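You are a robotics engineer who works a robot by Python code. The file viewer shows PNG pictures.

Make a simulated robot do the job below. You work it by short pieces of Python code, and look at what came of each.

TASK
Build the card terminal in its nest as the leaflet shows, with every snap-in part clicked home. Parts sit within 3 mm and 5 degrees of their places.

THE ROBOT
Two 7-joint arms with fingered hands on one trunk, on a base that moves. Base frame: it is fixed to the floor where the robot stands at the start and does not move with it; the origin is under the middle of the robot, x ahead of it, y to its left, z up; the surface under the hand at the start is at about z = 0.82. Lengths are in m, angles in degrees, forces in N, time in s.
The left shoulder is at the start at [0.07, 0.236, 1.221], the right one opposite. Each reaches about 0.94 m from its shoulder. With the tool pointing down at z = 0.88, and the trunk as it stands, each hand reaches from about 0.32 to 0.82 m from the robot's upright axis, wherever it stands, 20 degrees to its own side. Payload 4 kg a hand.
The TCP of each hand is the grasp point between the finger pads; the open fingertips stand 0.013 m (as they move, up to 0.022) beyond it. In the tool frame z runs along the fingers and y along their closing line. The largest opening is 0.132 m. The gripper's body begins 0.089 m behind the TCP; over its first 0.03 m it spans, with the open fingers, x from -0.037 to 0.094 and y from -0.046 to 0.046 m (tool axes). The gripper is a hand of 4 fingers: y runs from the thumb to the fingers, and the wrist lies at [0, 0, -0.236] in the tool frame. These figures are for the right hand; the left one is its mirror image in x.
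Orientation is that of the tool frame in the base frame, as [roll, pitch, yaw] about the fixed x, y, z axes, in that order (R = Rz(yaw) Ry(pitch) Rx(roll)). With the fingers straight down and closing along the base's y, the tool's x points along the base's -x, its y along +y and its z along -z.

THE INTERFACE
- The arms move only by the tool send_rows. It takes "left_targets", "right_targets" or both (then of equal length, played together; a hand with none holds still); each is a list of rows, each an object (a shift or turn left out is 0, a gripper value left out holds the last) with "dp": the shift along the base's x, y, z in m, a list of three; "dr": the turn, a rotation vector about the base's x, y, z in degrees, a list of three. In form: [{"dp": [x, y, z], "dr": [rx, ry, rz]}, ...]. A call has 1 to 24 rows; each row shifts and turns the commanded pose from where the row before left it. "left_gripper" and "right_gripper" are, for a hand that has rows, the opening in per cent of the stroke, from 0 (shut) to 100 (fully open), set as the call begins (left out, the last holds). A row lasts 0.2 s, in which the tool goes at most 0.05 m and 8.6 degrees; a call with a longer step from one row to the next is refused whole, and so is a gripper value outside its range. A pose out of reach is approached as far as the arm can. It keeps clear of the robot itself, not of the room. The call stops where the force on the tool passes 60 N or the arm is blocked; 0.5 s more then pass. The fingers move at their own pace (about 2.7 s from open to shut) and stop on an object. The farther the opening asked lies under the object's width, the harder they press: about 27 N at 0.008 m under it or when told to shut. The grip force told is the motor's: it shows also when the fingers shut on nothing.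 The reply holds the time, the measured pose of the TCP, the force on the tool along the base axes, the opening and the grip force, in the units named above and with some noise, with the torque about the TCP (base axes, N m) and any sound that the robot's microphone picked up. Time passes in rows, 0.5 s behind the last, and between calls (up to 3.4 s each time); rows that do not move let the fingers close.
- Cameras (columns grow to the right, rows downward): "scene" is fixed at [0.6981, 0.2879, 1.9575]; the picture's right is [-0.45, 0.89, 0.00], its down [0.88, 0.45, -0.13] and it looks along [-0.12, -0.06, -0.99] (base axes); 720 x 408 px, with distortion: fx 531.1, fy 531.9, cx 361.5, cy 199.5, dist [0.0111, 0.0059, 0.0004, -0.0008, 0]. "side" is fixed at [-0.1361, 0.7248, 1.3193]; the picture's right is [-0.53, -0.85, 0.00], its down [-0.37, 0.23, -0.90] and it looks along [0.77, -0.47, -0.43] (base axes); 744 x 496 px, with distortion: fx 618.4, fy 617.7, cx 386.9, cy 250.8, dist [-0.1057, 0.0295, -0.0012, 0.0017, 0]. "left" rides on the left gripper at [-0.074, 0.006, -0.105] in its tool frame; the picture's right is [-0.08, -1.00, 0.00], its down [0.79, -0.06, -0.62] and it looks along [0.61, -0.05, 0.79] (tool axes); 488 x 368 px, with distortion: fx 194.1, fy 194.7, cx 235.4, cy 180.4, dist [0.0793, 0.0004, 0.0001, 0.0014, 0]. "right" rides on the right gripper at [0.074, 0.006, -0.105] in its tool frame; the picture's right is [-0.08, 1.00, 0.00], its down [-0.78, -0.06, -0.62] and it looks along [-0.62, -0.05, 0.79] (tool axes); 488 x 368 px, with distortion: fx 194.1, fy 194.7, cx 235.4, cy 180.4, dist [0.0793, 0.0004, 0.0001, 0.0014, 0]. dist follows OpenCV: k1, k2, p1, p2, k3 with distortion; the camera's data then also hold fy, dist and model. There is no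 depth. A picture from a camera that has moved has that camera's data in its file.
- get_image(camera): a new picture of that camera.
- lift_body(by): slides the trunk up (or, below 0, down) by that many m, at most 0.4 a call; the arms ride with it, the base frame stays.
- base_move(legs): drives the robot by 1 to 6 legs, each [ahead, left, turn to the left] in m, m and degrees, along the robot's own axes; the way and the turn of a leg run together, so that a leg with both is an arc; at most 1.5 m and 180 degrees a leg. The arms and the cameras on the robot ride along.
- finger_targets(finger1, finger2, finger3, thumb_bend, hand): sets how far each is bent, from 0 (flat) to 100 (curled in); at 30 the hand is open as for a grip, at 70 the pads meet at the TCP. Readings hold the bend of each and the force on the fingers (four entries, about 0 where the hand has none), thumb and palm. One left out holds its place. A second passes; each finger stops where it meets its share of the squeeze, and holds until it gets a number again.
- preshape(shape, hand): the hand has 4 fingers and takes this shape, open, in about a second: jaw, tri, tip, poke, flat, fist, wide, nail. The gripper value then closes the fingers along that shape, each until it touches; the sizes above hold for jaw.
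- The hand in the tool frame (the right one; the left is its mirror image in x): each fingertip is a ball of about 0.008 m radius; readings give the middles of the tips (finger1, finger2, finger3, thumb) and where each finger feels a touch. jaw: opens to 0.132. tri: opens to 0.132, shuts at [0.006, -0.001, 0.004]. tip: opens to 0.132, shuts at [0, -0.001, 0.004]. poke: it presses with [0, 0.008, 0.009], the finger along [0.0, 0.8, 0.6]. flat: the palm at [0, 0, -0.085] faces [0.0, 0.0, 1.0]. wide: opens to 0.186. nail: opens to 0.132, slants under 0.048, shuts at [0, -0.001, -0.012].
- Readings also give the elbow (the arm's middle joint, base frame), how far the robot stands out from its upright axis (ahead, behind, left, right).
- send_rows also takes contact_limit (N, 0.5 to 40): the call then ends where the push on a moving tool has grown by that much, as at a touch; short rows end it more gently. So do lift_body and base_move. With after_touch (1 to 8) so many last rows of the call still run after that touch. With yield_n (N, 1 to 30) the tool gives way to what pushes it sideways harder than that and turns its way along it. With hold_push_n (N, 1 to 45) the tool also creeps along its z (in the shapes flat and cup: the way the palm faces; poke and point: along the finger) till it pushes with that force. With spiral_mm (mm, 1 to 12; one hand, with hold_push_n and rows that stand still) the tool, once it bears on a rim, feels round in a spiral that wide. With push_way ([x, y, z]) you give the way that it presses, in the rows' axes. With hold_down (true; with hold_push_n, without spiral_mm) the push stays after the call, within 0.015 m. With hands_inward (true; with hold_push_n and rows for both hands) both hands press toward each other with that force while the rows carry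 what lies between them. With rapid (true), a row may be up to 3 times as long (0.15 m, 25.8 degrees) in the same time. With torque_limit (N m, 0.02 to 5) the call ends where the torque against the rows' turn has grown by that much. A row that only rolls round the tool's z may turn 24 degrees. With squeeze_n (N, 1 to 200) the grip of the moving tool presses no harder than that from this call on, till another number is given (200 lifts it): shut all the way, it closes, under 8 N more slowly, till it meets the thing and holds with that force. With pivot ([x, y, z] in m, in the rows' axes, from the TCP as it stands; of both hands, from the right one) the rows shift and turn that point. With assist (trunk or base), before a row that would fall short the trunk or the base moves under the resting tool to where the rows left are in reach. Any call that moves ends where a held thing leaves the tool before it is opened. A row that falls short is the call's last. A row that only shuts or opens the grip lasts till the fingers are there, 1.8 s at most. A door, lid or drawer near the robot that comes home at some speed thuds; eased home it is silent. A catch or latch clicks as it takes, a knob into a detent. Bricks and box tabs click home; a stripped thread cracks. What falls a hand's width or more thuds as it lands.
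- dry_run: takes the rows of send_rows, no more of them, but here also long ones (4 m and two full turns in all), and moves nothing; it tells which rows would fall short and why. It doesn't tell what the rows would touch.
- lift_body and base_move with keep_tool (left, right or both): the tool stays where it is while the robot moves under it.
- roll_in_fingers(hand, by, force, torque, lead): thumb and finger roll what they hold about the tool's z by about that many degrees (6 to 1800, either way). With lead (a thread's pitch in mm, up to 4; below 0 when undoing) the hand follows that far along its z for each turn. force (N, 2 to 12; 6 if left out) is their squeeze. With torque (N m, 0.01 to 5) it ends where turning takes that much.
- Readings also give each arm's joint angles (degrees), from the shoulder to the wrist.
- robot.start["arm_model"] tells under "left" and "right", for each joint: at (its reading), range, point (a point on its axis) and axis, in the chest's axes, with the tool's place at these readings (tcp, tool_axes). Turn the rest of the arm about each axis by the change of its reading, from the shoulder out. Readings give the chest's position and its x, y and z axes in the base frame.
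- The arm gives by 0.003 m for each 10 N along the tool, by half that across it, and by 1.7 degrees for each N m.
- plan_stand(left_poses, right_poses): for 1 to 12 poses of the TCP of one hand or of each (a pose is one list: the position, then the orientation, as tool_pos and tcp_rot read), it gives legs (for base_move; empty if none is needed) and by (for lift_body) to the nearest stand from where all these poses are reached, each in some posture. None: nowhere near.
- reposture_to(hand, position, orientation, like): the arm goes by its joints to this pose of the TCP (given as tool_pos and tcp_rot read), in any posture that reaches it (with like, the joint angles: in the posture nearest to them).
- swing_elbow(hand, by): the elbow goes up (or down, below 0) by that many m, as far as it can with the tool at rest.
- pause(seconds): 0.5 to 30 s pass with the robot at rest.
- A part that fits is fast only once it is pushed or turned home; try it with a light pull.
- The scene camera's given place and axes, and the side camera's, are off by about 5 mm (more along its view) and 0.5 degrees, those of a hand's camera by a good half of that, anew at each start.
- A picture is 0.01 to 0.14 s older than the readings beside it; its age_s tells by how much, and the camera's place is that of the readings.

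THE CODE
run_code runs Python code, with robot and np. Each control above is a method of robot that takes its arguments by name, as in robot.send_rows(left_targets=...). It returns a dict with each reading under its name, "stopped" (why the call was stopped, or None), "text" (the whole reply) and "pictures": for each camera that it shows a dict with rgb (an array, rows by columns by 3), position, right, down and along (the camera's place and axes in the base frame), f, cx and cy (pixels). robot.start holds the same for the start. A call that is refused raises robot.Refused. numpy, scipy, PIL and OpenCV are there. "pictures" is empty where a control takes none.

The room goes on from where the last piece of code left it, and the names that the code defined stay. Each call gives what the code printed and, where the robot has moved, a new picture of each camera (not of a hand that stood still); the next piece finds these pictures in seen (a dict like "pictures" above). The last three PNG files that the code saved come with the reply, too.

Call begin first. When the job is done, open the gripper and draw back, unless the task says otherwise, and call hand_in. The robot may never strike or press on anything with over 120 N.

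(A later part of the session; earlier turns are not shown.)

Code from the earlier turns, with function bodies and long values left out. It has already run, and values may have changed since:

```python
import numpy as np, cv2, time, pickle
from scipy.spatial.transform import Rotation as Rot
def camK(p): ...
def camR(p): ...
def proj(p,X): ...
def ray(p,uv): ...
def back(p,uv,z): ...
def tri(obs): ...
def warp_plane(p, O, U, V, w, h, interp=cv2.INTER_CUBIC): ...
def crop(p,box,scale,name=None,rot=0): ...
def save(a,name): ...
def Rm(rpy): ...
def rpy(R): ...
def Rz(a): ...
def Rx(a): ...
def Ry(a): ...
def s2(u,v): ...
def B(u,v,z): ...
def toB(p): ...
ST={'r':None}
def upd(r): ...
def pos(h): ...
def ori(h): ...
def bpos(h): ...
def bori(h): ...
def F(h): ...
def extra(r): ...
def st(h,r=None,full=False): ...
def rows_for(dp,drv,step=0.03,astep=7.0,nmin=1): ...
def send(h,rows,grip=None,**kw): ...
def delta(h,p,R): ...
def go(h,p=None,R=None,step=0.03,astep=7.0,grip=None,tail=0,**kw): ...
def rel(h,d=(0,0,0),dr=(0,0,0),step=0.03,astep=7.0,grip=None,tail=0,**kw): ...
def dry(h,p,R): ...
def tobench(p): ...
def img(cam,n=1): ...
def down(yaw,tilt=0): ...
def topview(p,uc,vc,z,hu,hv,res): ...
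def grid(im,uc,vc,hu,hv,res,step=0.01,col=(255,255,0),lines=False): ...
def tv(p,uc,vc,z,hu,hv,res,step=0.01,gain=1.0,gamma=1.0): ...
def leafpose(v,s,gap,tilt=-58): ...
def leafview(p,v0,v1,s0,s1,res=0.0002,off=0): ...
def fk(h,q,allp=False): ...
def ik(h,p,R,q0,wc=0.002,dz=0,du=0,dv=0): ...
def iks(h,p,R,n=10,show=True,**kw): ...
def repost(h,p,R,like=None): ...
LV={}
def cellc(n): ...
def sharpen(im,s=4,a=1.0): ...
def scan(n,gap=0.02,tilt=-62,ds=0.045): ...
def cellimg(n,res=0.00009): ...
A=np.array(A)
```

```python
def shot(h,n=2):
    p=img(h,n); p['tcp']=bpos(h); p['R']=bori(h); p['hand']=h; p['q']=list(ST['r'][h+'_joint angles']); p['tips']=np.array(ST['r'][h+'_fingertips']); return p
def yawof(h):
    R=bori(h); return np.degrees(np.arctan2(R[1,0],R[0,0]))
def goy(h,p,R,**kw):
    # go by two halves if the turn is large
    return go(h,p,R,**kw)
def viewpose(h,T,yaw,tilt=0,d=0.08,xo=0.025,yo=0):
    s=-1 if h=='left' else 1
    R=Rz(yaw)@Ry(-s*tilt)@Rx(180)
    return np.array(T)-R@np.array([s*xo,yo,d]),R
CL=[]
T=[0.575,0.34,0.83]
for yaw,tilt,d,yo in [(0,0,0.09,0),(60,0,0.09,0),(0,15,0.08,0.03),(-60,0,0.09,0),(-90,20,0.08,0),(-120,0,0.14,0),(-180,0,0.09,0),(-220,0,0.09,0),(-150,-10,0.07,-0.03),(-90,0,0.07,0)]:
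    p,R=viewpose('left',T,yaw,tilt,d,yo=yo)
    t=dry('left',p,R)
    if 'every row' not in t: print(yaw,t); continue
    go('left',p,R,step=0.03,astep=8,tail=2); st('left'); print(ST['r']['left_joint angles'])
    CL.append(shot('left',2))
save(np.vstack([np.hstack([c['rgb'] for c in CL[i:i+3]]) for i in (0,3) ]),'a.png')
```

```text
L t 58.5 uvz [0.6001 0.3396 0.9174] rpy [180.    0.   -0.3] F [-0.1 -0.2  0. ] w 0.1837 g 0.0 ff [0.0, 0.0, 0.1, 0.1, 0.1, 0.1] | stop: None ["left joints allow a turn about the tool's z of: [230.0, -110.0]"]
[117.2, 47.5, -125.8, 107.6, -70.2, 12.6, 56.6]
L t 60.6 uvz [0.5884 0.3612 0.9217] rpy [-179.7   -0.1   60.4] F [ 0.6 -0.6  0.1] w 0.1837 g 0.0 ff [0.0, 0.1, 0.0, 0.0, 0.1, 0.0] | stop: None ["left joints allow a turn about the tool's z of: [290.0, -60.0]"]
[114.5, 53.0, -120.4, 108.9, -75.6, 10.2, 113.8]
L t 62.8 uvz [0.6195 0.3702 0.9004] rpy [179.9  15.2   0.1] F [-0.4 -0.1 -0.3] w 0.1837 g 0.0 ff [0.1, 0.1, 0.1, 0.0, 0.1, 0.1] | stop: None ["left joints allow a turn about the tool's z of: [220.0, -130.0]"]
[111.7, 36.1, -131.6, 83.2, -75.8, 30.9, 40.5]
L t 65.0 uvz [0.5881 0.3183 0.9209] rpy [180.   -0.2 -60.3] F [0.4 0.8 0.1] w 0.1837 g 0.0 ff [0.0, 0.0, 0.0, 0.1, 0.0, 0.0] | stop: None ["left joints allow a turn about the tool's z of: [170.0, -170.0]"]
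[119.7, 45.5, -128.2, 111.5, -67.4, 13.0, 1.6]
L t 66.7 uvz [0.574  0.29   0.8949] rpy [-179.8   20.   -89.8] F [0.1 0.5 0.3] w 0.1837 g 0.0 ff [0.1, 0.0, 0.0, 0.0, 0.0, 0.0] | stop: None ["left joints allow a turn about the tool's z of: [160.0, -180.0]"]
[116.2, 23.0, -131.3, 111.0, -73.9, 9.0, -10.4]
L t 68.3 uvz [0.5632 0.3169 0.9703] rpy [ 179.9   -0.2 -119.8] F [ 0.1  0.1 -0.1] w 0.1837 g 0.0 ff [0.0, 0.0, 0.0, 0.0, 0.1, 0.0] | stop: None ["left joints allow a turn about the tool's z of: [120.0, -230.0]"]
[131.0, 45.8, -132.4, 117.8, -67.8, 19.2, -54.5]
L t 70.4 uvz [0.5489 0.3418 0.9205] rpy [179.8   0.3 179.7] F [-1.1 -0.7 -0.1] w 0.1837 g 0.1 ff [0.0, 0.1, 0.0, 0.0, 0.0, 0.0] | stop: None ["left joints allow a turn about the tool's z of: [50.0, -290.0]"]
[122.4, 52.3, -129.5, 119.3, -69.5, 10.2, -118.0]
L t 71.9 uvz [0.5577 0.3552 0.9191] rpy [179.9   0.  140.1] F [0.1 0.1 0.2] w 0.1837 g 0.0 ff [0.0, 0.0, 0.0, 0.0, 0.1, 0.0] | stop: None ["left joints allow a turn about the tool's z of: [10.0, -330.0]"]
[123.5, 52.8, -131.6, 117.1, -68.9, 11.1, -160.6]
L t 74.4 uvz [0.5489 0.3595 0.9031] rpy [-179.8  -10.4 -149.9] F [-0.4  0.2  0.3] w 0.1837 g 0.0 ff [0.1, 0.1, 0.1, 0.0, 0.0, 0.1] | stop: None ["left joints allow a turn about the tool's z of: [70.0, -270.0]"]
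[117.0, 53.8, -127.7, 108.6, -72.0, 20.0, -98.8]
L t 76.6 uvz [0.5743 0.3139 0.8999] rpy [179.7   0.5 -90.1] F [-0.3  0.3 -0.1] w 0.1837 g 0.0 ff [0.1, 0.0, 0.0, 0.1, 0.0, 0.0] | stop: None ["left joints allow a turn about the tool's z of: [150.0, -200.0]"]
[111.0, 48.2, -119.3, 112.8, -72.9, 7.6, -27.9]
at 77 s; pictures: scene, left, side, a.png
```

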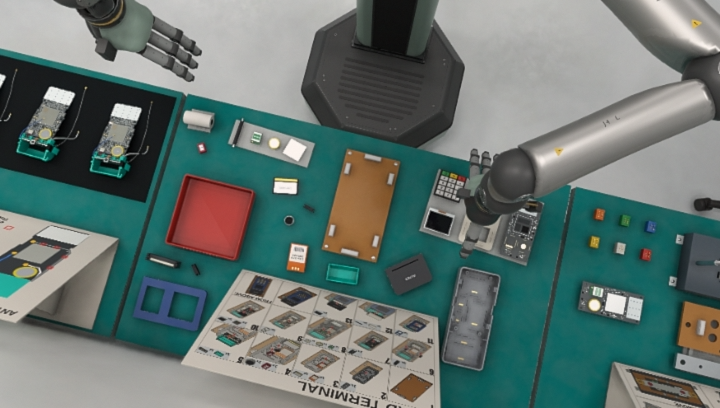

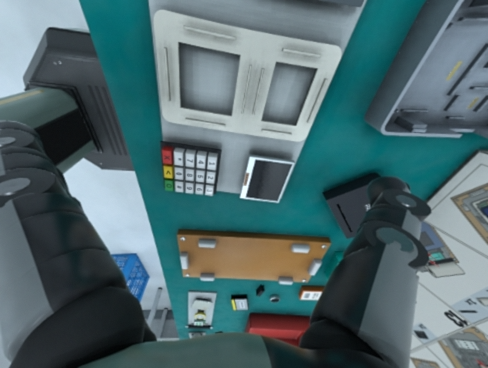

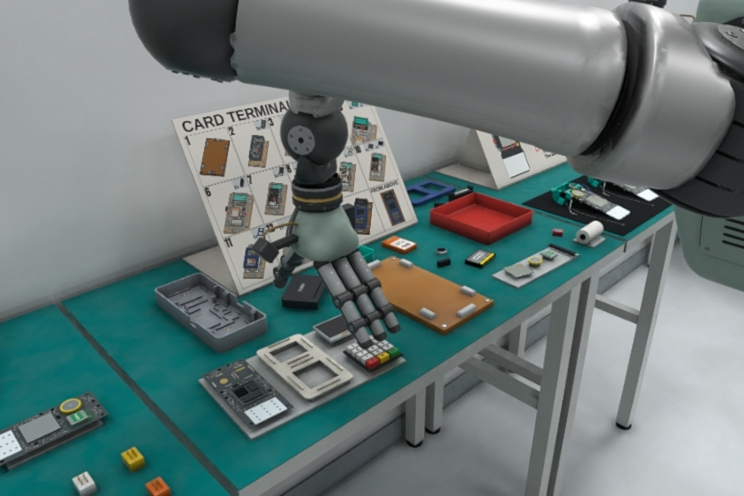

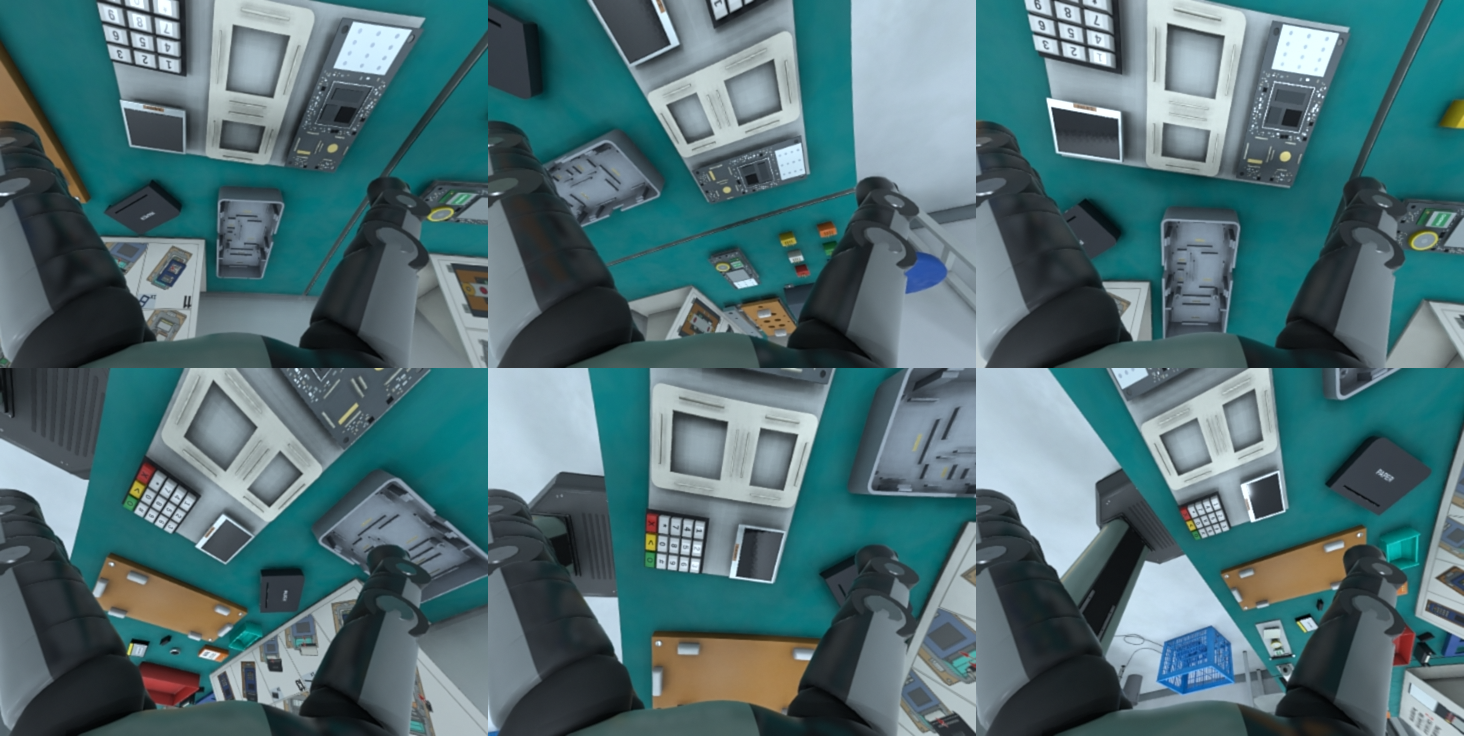

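```python
lib3=r'''
def handmask(h):
    m=np.zeros((368,488),np.uint8); m[3:300,3:485]=255
    cv2.fillPoly(m,[np.array([[0,110],[50,115],[90,190],[170,310],[170,368],[0,368]])],0)
    cv2.fillPoly(m,[np.array([[355,165],[420,165],[445,250],[430,368],[290,368],[300,290]])],0)
    return m
def feats(p,uc,vc,z,hu,hv,res=0.0005):
    im=topview(p,uc,vc,z,hu,hv,res)
    q=dict(p); q['rgb']=handmask(0) if 'tcp' in p else np.full(p['rgb'].shape[:2],255,np.uint8); mk=topview(q,uc,vc,z,hu,hv,res)
    mk=cv2.erode((mk>250).astype(np.uint8)*255,np.ones((15,15),np.uint8))
    g=cv2.cvtColor(im,cv2.COLOR_RGB2GRAY)
    kp,de=cv2.SIFT_create(contrastThreshold=0.025).detectAndCompute(g,mk)
    keep=[i for i,k in enumerate(kp) if k.size<16]
    xy=np.array([kp[i].pt for i in keep])-0.25; de=de[keep]
    X=np.c_[uc+hu-xy[:,1]*res,vc+hv-xy[:,0]*res,np.full(len(xy),z)]
    return X,proj(p,X),de
def tracks(views,uc,vc,z,hu,hv,maxd=0.012):
    FS=[feats(p,uc,vc,z,hu,hv) for p in views]
    par={}
    def fd(a):
        while par.setdefault(a,a)!=a: a=par[a]
        return a
    for i in range(len(views)):
        for j in range(i+1,len(views)):
            D=np.linalg.norm(FS[i][2][:,None]-FS[j][2][None],axis=2)
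            G=np.linalg.norm(FS[i][0][:,None]-FS[j][0][None],axis=2)
            D[G>maxd]=1e9
            for a in range(len(D)):
                o=np.argsort(D[a])[:2]
                if D[a,o[0]]<190 and D[a,o[0]]<0.7*D[a,o[1]] and D[:,o[0]].argmin()==a: par[fd((i,a))]=fd((j,int(o[0])))
    T={}
    for k in list(par): T.setdefault(fd(k),[]).append(k)
    out=[]
    for t in T.values():
        vs=[a for a,b in t]
        if len(vs)>=3 and len(set(vs))==len(vs): out.append([(a,FS[a][1][b]) for a,b in t])
    return out
CAL={'left':np.zeros(6),'right':np.zeros(6),'scene':np.zeros(6),'side':np.zeros(6)}
def corr(p,c=None,e=None,name=None):
    """c: mount error in camera axes (m, rad); e: per-view error of the tool pose (bench axes)"""
    if c is None: c=CAL[name or p['hand']]
    q=dict(p); R=camR(p); o=np.array(p['position'])+R.T@c[:3]; R=(R.T@Rot.from_rotvec(c[3:]).as_matrix()).T
    if e is not None:
        E=Rot.from_rotvec(e[3:]).as_matrix(); t=p.get('tcp',o); o=t+E@(o-t)+e[:3]; R=R@E.T
    q['position']=o; q['right'],q['down'],q['along']=R
    return q
def BA(views,TR,sp=0.0004,sr=0.0015,verbose=True):
    from scipy.sparse import lil_matrix
    hs=sorted(set(p['hand'] for p in views)); nv=len(views); nh=len(hs)
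    for it in range(3):
        X0=np.array([tri([(corr(views[a]),uv) for a,uv in t])[0] for t in TR]) if it==0 else X0
        ob=[(a,k,uv) for k,t in enumerate(TR) for a,uv in t]
        va=np.array([o[0] for o in ob]); ka=np.array([o[1] for o in ob]); UV=np.array([o[2] for o in ob])
        if it==0: c0=np.r_[np.concatenate([CAL[h] for h in hs]),np.zeros(6*nv)]
        n0=len(c0)
        def f(x):
            X=x[n0:].reshape(-1,3); r=np.zeros((len(ob),2))
            for a in range(nv):
                m=va==a
                if m.any():
                    i=hs.index(views[a]['hand'])
                    r[m]=proj(corr(views[a],x[6*i:6*i+6],x[6*nh+6*a:6*nh+6*a+6]),X[ka[m]])-UV[m]
            e=x[6*nh:n0].reshape(-1,6)/np.array([sp]*3+[sr]*3)
            c=x[:6*nh].reshape(-1,6)/np.array([0.004]*3+[0.008]*3)
            return np.r_[r.ravel()/0.4,c.ravel(),e.ravel()]
        Sp=lil_matrix((2*len(ob)+n0,n0+X0.size),dtype=int)
        for n,(a,k,uv) in enumerate(ob):
            i=hs.index(views[a]['hand'])
            Sp[2*n:2*n+2,6*i:6*i+6]=1; Sp[2*n:2*n+2,6*nh+6*a:6*nh+6*a+6]=1; Sp[2*n:2*n+2,n0+3*k:n0+3*k+3]=1
        for n in range(n0): Sp[2*len(ob)+n,n]=1
        from scipy.optimize._numdiff import approx_derivative,group_columns
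        from scipy.sparse import diags
        from scipy.sparse.linalg import spsolve
        Sp=Sp.tocsr(); gr=group_columns(Sp); x=np.r_[c0,X0.ravel()]
        for k in range(8):
            r=f(x); J=approx_derivative(f,x,method='2-point',abs_step=1e-7,sparsity=(Sp,gr))
            w=np.ones(len(r)); rn=np.linalg.norm(r[:2*len(ob)].reshape(-1,2),axis=1); sc=2.0 if (it>0 or k>2) else 10
            w[:2*len(ob)]=np.repeat(1/(1+(rn/sc)**2),2)
            H=(J.T@diags(w)@J+diags(np.ones(len(x)))).tocsc(); x=x-spsolve(H,J.T@(w*r))
        r=f(x)[:2*len(ob)].reshape(-1,2)*0.4; rn=np.linalg.norm(r,axis=1)
        c0=x[:n0]; X=x[n0:].reshape(-1,3)
        if verbose: print('obs',len(ob),'median px',np.median(rn).round(2))
        if it<2:
            NT=[];NX=[]
            for k,t in enumerate(TR):
                tt=[(ob[n][0],ob[n][2]) for n in np.where(ka==k)[0] if rn[n]<1.3]
                if len(tt)>=3: NT.append(tt); NX.append(X[k])
            TR=NT; X0=np.array(NX)
    return {h:c0[6*i:6*i+6] for i,h in enumerate(hs)},c0[6*nh:].reshape(-1,6),X,TR
'''
open('lib3.py','w').write(lib3); exec(lib3)
t0=time.time()
TR=tracks(CL,0.64,0.30,0.833,0.17,0.20); print(len(TR),time.time()-t0)
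c,e,X,TR2=BA(CL,TR)
print(c['left'][:3]*1000,np.degrees(c['left'][3:])); print(np.c_[e[:,:3]*1000,np.degrees(e[:,3:])].round(2)); print(time.time()-t0)
print(np.percentile(X[:,2],[5,25,50,75,95]))
```

```text
249 12.8761305809021
obs 1046 median px 0.16
obs 964 median px 0.15
obs 960 median px 0.15
[ 1.1027 -2.498   0.7807] [-0.1686 -0.0468  0.3617]
[[ 0.93 -0.4   0.29 -0.06 -0.04 -0.03]
 [-0.23  0.73  0.41  0.08 -0.01  0.05]
 [-1.07 -0.72 -0.53 -0.03  0.06 -0.06]
 [-0.6   0.41 -0.25 -0.01  0.02 -0.06]
 [-0.05 -0.15 -1.15 -0.    0.02  0.04]
 [ 0.79  0.04  0.3  -0.02 -0.07  0.01]
 [-0.42  0.08  0.54  0.09  0.    0.05]
 [-0.1   0.1   0.44 -0.07  0.03 -0.08]
 [ 0.69  0.04 -0.65  0.02 -0.01  0.04]
 [ 0.05 -0.14  0.6  -0.01 -0.06  0.04]]
17.163318157196045
[0.829  0.8326 0.835  0.8408 0.8415]
at 77 s; pictures: none, as the robot has not moved
```

```python
c,e,X,TR2=BA(CL,TR,sp=0.0007,sr=0.003); CAL['left']=c['left']
print(c['left'][:3]*1000,np.degrees(c['left'][3:])); print(np.c_[e[:,:3]*1000,np.degrees(e[:,3:])].std(0).round(2))
lib4=r'''
LO=np.array([0.805,0,0.826]); LE=np.array([0.495,0,0.869]); LN=np.array([0.869,0,-0.495])
def handpts(h):
    s=-1 if h=='left' else 1
    P=[];rad=[]
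    for i,t in enumerate(np.array(ST['r'][h+'_fingertips'])):
        b=np.array([t[0],0.03 if i<3 else -0.03,-0.10])
        for a in np.linspace(0,1,6): P.append(t+(b-t)*a+np.array([0,(0.012 if i<3 else -0.012)*np.sin(a*np.pi),0])); rad.append(0.009+0.004*(a>0))
    for z in (-0.11,-0.15): P.append([0,0,z]); rad.append(0.052)
    for z in (-0.19,-0.24,-0.28): P.append([0,0,z]); rad.append(0.05)
    P.append([s*0.08,0.006,-0.115]); rad.append(0.022)
    return np.array(P),np.array(rad)
def leafgap(h,p,R):
    P,rad=handpts(h); X=np.array(p)+P@R.T-LO
    s=X@LE; n=X@LN; v=X[:,1]
    d=np.sqrt(np.maximum(0,np.maximum(-s,s-0.305))**2+np.maximum(0,np.maximum(-0.127-v,v-0.299))**2+np.minimum(n,0)**2)-rad
    return d.min()
def pathgap(h,p,R):
    p0=bpos(h); R0=bori(h); p=p0 if p is None else np.array(p); R=R0 if R is None else R
    rv=Rot.from_matrix(R@R0.T).as_rotvec()
    return min(leafgap(h,p0+(p-p0)*a,Rot.from_rotvec(rv*a).as_matrix()@R0) for a in np.linspace(0,1,15))
def sgo(h,p,R,mingap=0.012,quiet=False,**kw):
    g=pathgap(h,p,R)
    if g<mingap: raise RuntimeError('leaflet gap %.3f'%g)
    t=dry(h,p,R)
    if 'every row' not in t: raise RuntimeError(t)
    kw.setdefault('tail',1)
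    r=go(h,p,R,**kw)
    if not quiet or r['stopped']: st(h)
    if r['stopped']: raise RuntimeError(r['stopped'])
    return r
def shape(h,s):
    return upd(robot.preshape(shape=s,hand=h))
'''
open('lib4.py','w').write(lib4); exec(lib4)
shape('left','jaw')
def survey(h,lst,store):
    for T,yaw,tilt,d in lst:
        p,R=viewpose(h,T,yaw,tilt,d,xo=0.035)
        try: sgo(h,p,R,astep=8)
        except RuntimeError as ex: print('skip',T,yaw,ex); continue
        store.append(shot(h,2))
n0=len(CL)
survey('left',[([0.72,0.37,0.84],-90,0,0.07),([0.80,0.39,0.84],-90,0,0.07),([0.76,0.38,0.84],-160,0,0.07),([0.72,0.33,0.84],-60,0,0.08),([0.72,0.36,0.84],0,0,0.07),([0.70,0.21,0.84],0,0,0.06),([0.70,0.08,0.84],0,0,0.06),([0.55,0.08,0.83],0,0,0.06)],CL)
save(np.vstack([np.hstack([c['rgb'] for c in CL[i:i+4]]) for i in (n0,len(CL)-4) ]),'a.png')
```

```text
obs 1046 median px 0.16
obs 967 median px 0.15
obs 963 median px 0.15
[ 0.9353 -2.5193  0.7439] [-0.1908  0.0772  0.1965]
[0.63 0.38 0.61 0.08 0.06 0.06]
L t 79.2 uvz [0.72   0.3362 0.9104] rpy [180.    0.4 -90. ] F [-0.   0.7  0.6] w 0.1317 g 0.0 ff [0.0, 0.0, 0.0, 0.1, 0.1, 0.0] | stop: None ["left joints allow a turn about the tool's z of: [130.0, -220.0]"]
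L t 80.9 uvz [0.8011 0.3533 0.9107] rpy [-179.8   -0.1  -89.8] F [ 0.3  0.3 -0.7] w 0.1317 g 0.1 ff [0.0, 0.1, 0.1, 0.1, 0.0, 0.0] | stop: None ["left joints allow a turn about the tool's z of: [120.0, -250.0]"]
L t 84.0 uvz [0.7272 0.3686 0.9089] rpy [ 179.9    0.  -159.9] F [-0.1 -0.3 -0.2] w 0.1317 g 0.1 ff [0.1, 0.1, 0.1, 0.0, 0.0, 0.0] | stop: None ["left joints allow a turn about the tool's z of: [60.0, -300.0]"]
L t 87.0 uvz [0.7371 0.3003 0.9207] rpy [-179.9    0.1  -60. ] F [ 0.  -0.4 -0.2] w 0.1317 g 0.0 ff [0.0, 0.0, 0.0, 0.1, 0.1, 0.0] | stop: None ["left joints allow a turn about the tool's z of: [170.0, -190.0]"]
L t 89.0 uvz [0.7561 0.3598 0.9103] rpy [180.   -0.1   0.2] F [-0.2 -0.6  0.2] w 0.1317 g 0.2 ff [0.0, 0.1, 0.1, 0.1, 0.1, 0.0] | stop: None ["left joints allow a turn about the tool's z of: [210.0, -140.0]"]
L t 90.9 uvz [0.7337 0.2092 0.9003] rpy [-179.9    0.    -0.1] F [ 0.8  0.7 -0.3] w 0.1317 g 0.0 ff [0.0, 0.0, 0.1, 0.0, 0.0, 0.0] | stop: None ["left joints allow a turn about the tool's z of: [240.0, -120.0]"]
L t 92.5 uvz [0.7358 0.0785 0.8997] rpy [-179.9    0.    -0.1] F [-0.5 -0.3 -0.5] w 0.1317 g 0.0 ff [0.1, 0.0, 0.1, 0.0, 0.0, 0.0] | stop: None ["left joints allow a turn about the tool's z of: [250.0, -120.0]"]
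L t 94.3 uvz [0.5844 0.0817 0.89  ] rpy [-179.9    0.    -0.1] F [-0.4 -0.2  0.5] w 0.1317 g 0.0 ff [0.0, 0.1, 0.0, 0.0, 0.0, 0.1] | stop: None ["left joints allow a turn about the tool's z of: [270.0, -90.0]"]
at 94 s; pictures: scene, left, side, a.png
```

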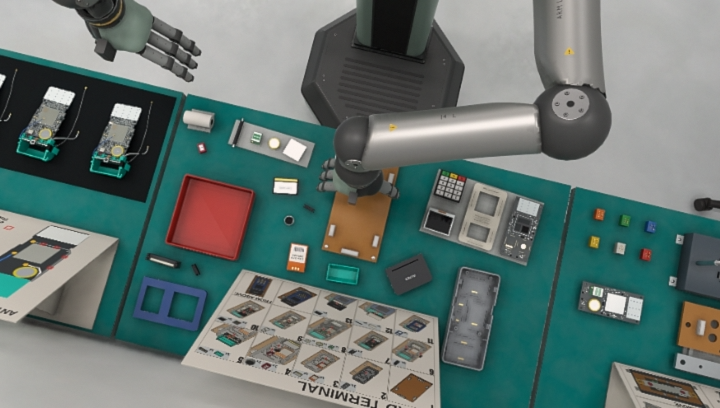

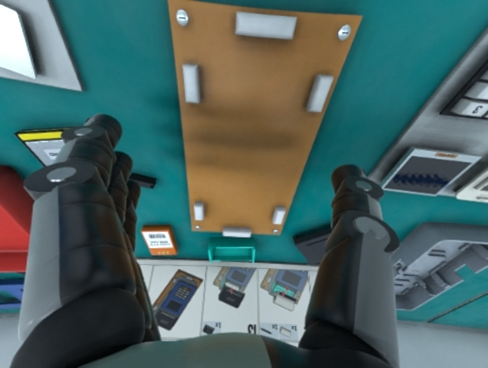

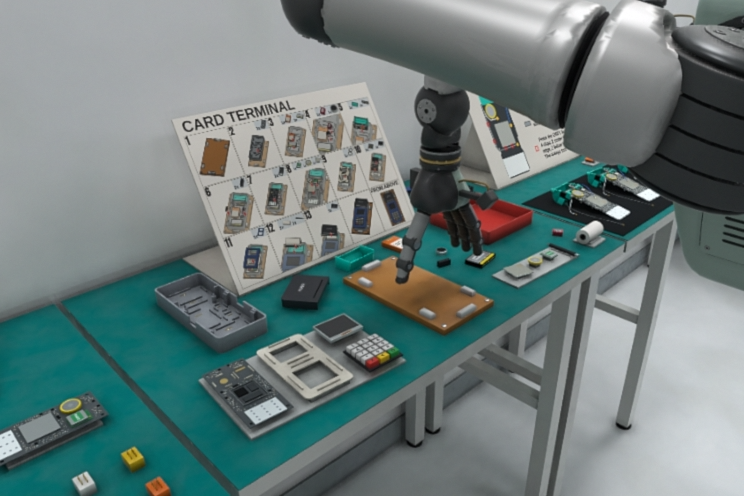

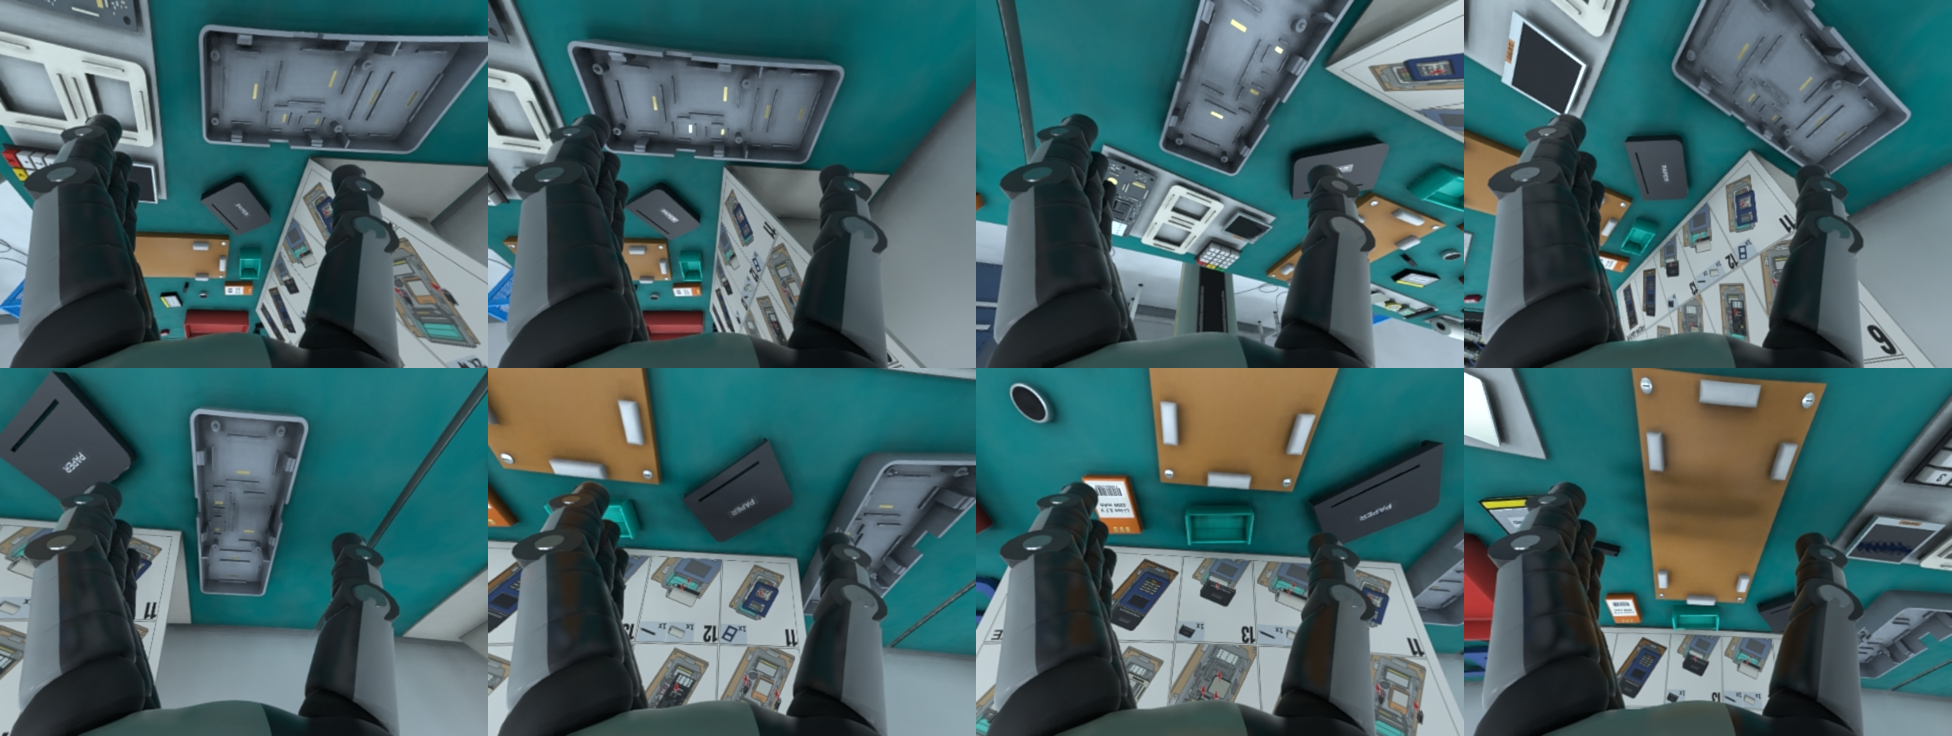

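```python
n0=len(CL)
survey('left',[([0.53,-0.10,0.83],0,0,0.06),([0.62,-0.06,0.83],0,0,0.06),([0.70,-0.03,0.83],0,0,0.06),([0.70,-0.01,0.83],-90,0,0.06),([0.58,-0.07,0.83],-90,0,0.06),([0.53,-0.15,0.83],-90,0,0.06),([0.61,0.07,0.83],-90,0,0.09),([0.73,0.08,0.83],-90,0,0.07),([0.72,0.07,0.83],-170,0,0.07),([0.58,0.08,0.83],-180,0,0.08)],CL)
print(len(CL))
L=CL[n0:]
while len(L)%4: L=L+[L[-1]]
save(np.vstack([np.hstack([c['rgb'] for c in L[i:i+4]]) for i in range(0,len(L),4) ]),'a.png')
```

```text
L t 96.3 uvz [ 0.5653 -0.0986  0.8889] rpy [179.8  -0.1  -0.2] F [ 0.4 -0.4  0.7] w 0.1317 g 0.0 ff [0.0, 0.0, 0.0, 0.0, 0.0, 0.0] | stop: None ["left joints allow a turn about the tool's z of: [130.0, -80.0]"]
L t 98.5 uvz [ 0.654  -0.0606  0.8903] rpy [179.8  -0.1  -0.2] F [0.2 0.7 0.2] w 0.1317 g 0.0 ff [0.0, 0.1, 0.1, 0.0, 0.0, 0.0] | stop: None ["left joints allow a turn about the tool's z of: [130.0, -100.0]"]
L t 99.7 uvz [ 0.7369 -0.03    0.8897] rpy [-179.8    0.2    0.4] F [-0.4  0.7  0.1] w 0.1317 g 0.1 ff [0.1, 0.0, 0.0, 0.0, 0.0, 0.0] | stop: None ["left joints allow a turn about the tool's z of: [250.0, -100.0]"]
L t 102.6 uvz [ 0.699  -0.0468  0.8909] rpy [179.8   0.  -90.1] F [ 0.7  0.2 -0.5] w 0.1317 g 0.1 ff [0.0, 0.0, 0.0, 0.1, 0.0, 0.1] | stop: None ["left joints allow a turn about the tool's z of: [170.0, -210.0]"]
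L t 104.2 uvz [ 0.5803 -0.105   0.8914] rpy [179.8   0.1 -90. ] F [-0.3  0.9  0.8] w 0.1317 g 0.1 ff [0.0, 0.0, 0.0, 0.0, 0.0, 0.0] | stop: None ["left joints allow a turn about the tool's z of: [80.0, -180.0]"]
skip [0.53, -0.15, 0.83] -90 left hand would fall short: row 2 (row 2: joint 2, 5 at its end (1 is at the shoulder); short by 0.025 m and 0.0 degrees; no clear posture reaches the last pose from here; it does with the base -0.071 m ahead and -0.071 to the left; it does with the tool turned by [-8.0, -13.0, 0.0] degrees about the base axes; with assist the robot looks for a place from which the rows are in reach)
left fingertips at the last pose, as now bent (base frame): [[0.48, -0.052, 0.883], [0.486, -0.074, 0.883], [0.491, -0.096, 0.883], [0.631, -0.039, 0.885]]
L t 105.9 uvz [0.6098 0.0376 0.9189] rpy [-179.5   -0.2  -90.1] F [-0.6  0.6  0.1] w 0.1317 g 0.0 ff [0.1, 0.0, 0.0, 0.0, 0.0, 0.1] | stop: None ["left joints allow a turn about the tool's z of: [190.0, -180.0]"]
L t 107.5 uvz [0.73   0.0436 0.9   ] rpy [179.8  -0.2 -89.6] F [ 0.6 -0.  -0.5] w 0.1317 g 0.2 ff [0.0, 0.0, 0.1, 0.0, 0.0, 0.1] | stop: None ["left joints allow a turn about the tool's z of: [160.0, -210.0]"]
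L t 110.2 uvz [0.6855 0.0646 0.898 ] rpy [ 179.9   -0.1 -170.1] F [-0.2  0.4  0. ] w 0.1317 g 0.1 ff [0.1, 0.0, 0.0, 0.1, 0.0, 0.0] | stop: None ["left joints allow a turn about the tool's z of: [90.0, -280.0]"]
L t 111.9 uvz [0.5445 0.0805 0.9102] rpy [ 179.9    0.5 -179.8] F [-0.1 -0.1 -0.8] w 0.1317 g 0.0 ff [0.1, 0.0, 0.0, 0.0, 0.0, 0.0] | stop: None ["left joints allow a turn about the tool's z of: [100.0, -260.0]"]
27
at 112 s; pictures: scene, left, side, a.png
```

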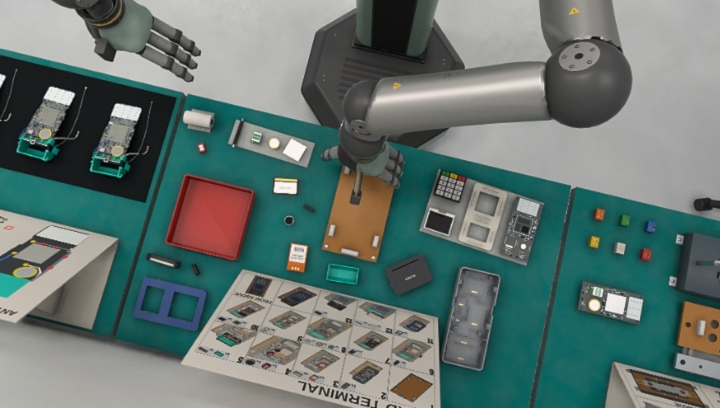

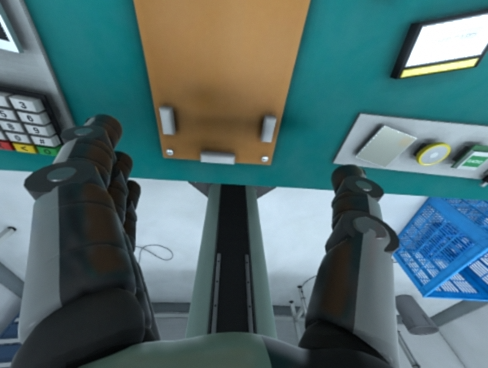

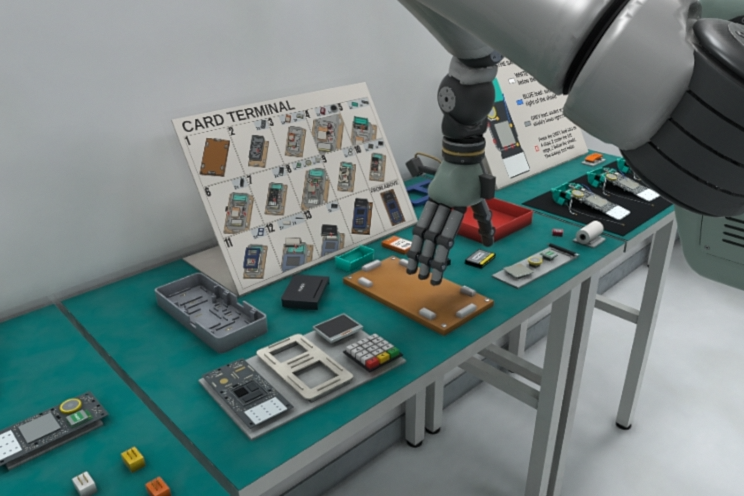

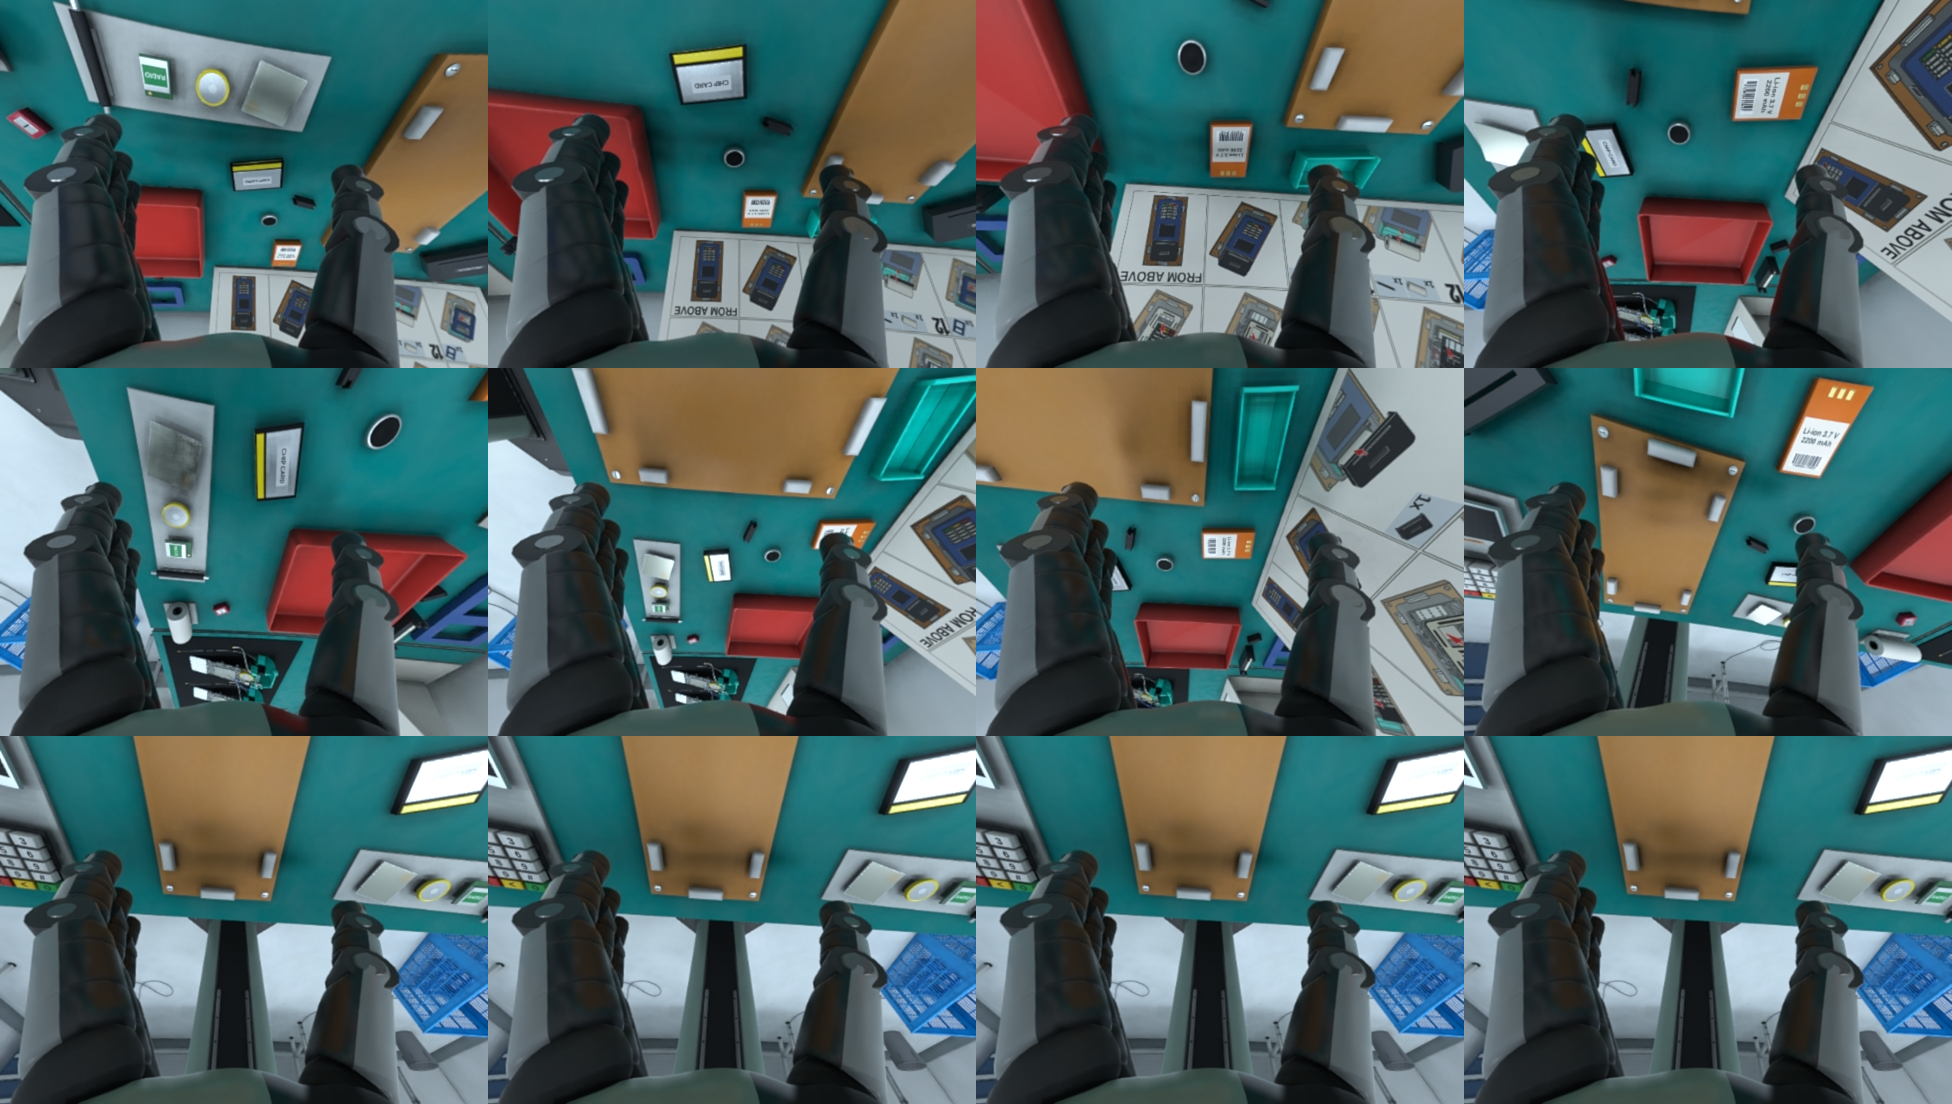

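```python
sgo('left',[0.55,0.42,0.98],down(-90),step=0.045,astep=8)
sgo('right',[0.55,-0.26,0.95],down(180),step=0.04); st('right',full=True)
CR=[]
survey('right',[([0.53,-0.27,0.84],180,0,0.07),([0.54,-0.13,0.83],180,0,0.06),([0.55,-0.12,0.83],90,0,0.06),([0.55,-0.26,0.84],90,0,0.07),([0.55,-0.14,0.83],0,0,0.08),([0.64,-0.06,0.83],20,0,0.08),([0.68,-0.04,0.83],90,0,0.07),([0.62,0.08,0.83],90,0,0.09),([0.69,0.03,0.83],170,0,0.07),([0.60,-0.06,0.83],230,10,0.08),([0.56,0.08,0.83],180,0,0.08)],CR)
L=CR[:]
while len(L)%4: L=L+[L[-1]]
save(np.vstack([np.hstack([c['rgb'] for c in L[i:i+4]]) for i in range(0,len(L),4) ]),'a.png')
```

```text
L t 115.6 uvz [0.5504 0.4195 0.9829] rpy [-179.9   -0.2  -90.3] F [-0.8  0.1 -0.5] w 0.1317 g 0.0 ff [0.0, 0.0, 0.1, 0.0, 0.1, 0.0] | stop: None ["left joints allow a turn about the tool's z of: [130.0, -210.0]"]
R t 117.4 uvz [ 0.5468 -0.2581  0.9515] rpy [-179.9    0.2  179.9] F [-1.  -0.3 -0.3] w 0.132 g 0.0 ff [0.1, 0.0, 0.0, 0.0, 0.0, 0.1] | stop: None ["right joints allow a turn about the tool's z of: [110.0, -230.0]"]
R t 117.4 uvz [ 0.5468 -0.2581  0.9515] rpy [-179.9    0.2  179.9] F [-1.  -0.3 -0.3] w 0.132 g 0.0 ff [0.1, 0.0, 0.0, 0.0, 0.0, 0.1] | stop: None ["right joints allow a turn about the tool's z of: [110.0, -230.0]"]
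   joints [130.8, 52.3, -134.6, 119.6, -69.3, 15.3, 60.6] elbow [ 0.349 -0.45   1.351] tips [[0.0226, 0.0731, 0.0054], [0.0006, 0.0742, 0.0049], [-0.023, 0.0741, 0.0053], [-0.0003, -0.075, 0.0046]] bend [30.0, 30.0, 30.0, 30.0] T [-0.02, 0.0, 0.0]
R t 118.9 uvz [ 0.5662 -0.2697  0.9089] rpy [ 179.8   -0.5 -179.6] F [ 0.2 -0.4 -0.7] w 0.132 g 0.1 ff [0.0, 0.0, 0.1, 0.0, 0.1, 0.0] | stop: None ["right joints allow a turn about the tool's z of: [120.0, -230.0]"]
R t 120.6 uvz [ 0.5749 -0.1295  0.891 ] rpy [-179.8    0.1  179.9] F [ 0.5  0.4 -0.5] w 0.132 g 0.1 ff [0.1, 0.1, 0.1, 0.1, 0.0, 0.0] | stop: None ["right joints allow a turn about the tool's z of: [100.0, -250.0]"]
R t 123.3 uvz [ 0.5508 -0.1531  0.8901] rpy [179.8   0.3  90. ] F [ 0.9 -0.2 -1.1] w 0.132 g 0.0 ff [0.0, 0.1, 0.0, 0.0, 0.0, 0.1] | stop: None ["right joints allow a turn about the tool's z of: [10.0, -340.0]"]
R t 124.8 uvz [ 0.5499 -0.2975  0.9097] rpy [-179.8   -0.4   89.9] F [ 0.2 -0.6  0.6] w 0.132 g 0.1 ff [0.1, 0.0, 0.0, 0.0, 0.0, 0.0] | stop: None ["right joints allow a turn about the tool's z of: [30.0, -310.0]"]
skip [0.55, -0.14, 0.83] 0 right hand would fall short: row 4, 5, 6, 7, 8, 9, 10, 11 (row 4: joint 5, 7 at its end (1 is at the shoulder); short by 0.014 m and 8.0 degrees; another posture of the arm reaches the last pose; with assist the robot looks for a place from which the rows are in reach)
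right fingertips at the last pose, as now bent (base frame): [[0.573, -0.084, 0.904], [0.55, -0.089, 0.904], [0.528, -0.095, 0.904], [0.516, 0.056, 0.905]]
skip [0.64, -0.06, 0.83] 20 right hand would fall short: row 4, 5, 6, 7, 8, 9 (row 4: joint 5, 7 at its end (1 is at the shoulder); short by 0.026 m and 8.0 degrees; another posture of the arm reaches the last pose; with assist the robot looks for a place from which the rows are in reach)
right fingertips at the last pose, as now bent (base frame): [[0.667, 0.02, 0.904], [0.648, 0.008, 0.904], [0.629, -0.005, 0.904], [0.566, 0.132, 0.905]]
R t 127.3 uvz [ 0.6788 -0.0739  0.8993] rpy [179.7   0.4  89.8] F [-0.7  0.6  0. ] w 0.132 g 0.1 ff [0.0, 0.1, 0.0, 0.0, 0.0, 0.1] | stop: None ["right joints allow a turn about the tool's z of: [20.0, -340.0]"]
R t 129.0 uvz [0.6214 0.0436 0.9197] rpy [-179.7    0.    89.9] F [ 0.3  0.2 -0.7] w 0.132 g 0.0 ff [0.0, 0.0, 0.0, 0.0, 0.0, 0.0] | stop: None ["right joints allow a turn about the tool's z of: [0.0, -360.0]"]
R t 132.2 uvz [0.7248 0.0248 0.9008] rpy [-179.7   -0.3  170.2] F [-0.2  0.5  0.8] w 0.132 g 0.0 ff [0.0, 0.0, 0.1, 0.0, 0.1, 0.1] | stop: None ["right joints allow a turn about the tool's z of: [110.0, -260.0]"]
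R t 134.2 uvz [ 0.6287 -0.0226  0.9013] rpy [ 179.4  -10.1 -129.7] F [0.1 0.3 0.5] w 0.132 g 0.0 ff [0.1, 0.0, 0.1, 0.0, 0.0, 0.1] | stop: None ["right joints allow a turn about the tool's z of: [150.0, -210.0]"]
R t 136.2 uvz [0.5965 0.0806 0.9101] rpy [-179.7    0.2  179.6] F [ 0.1 -0.1  1.5] w 0.132 g 0.0 ff [0.0, 0.0, 0.0, 0.1, 0.0, 0.1] | stop: None ["right joints allow a turn about the tool's z of: [90.0, -280.0]"]
at 136 s; pictures: scene, right, left, side, a.png
```

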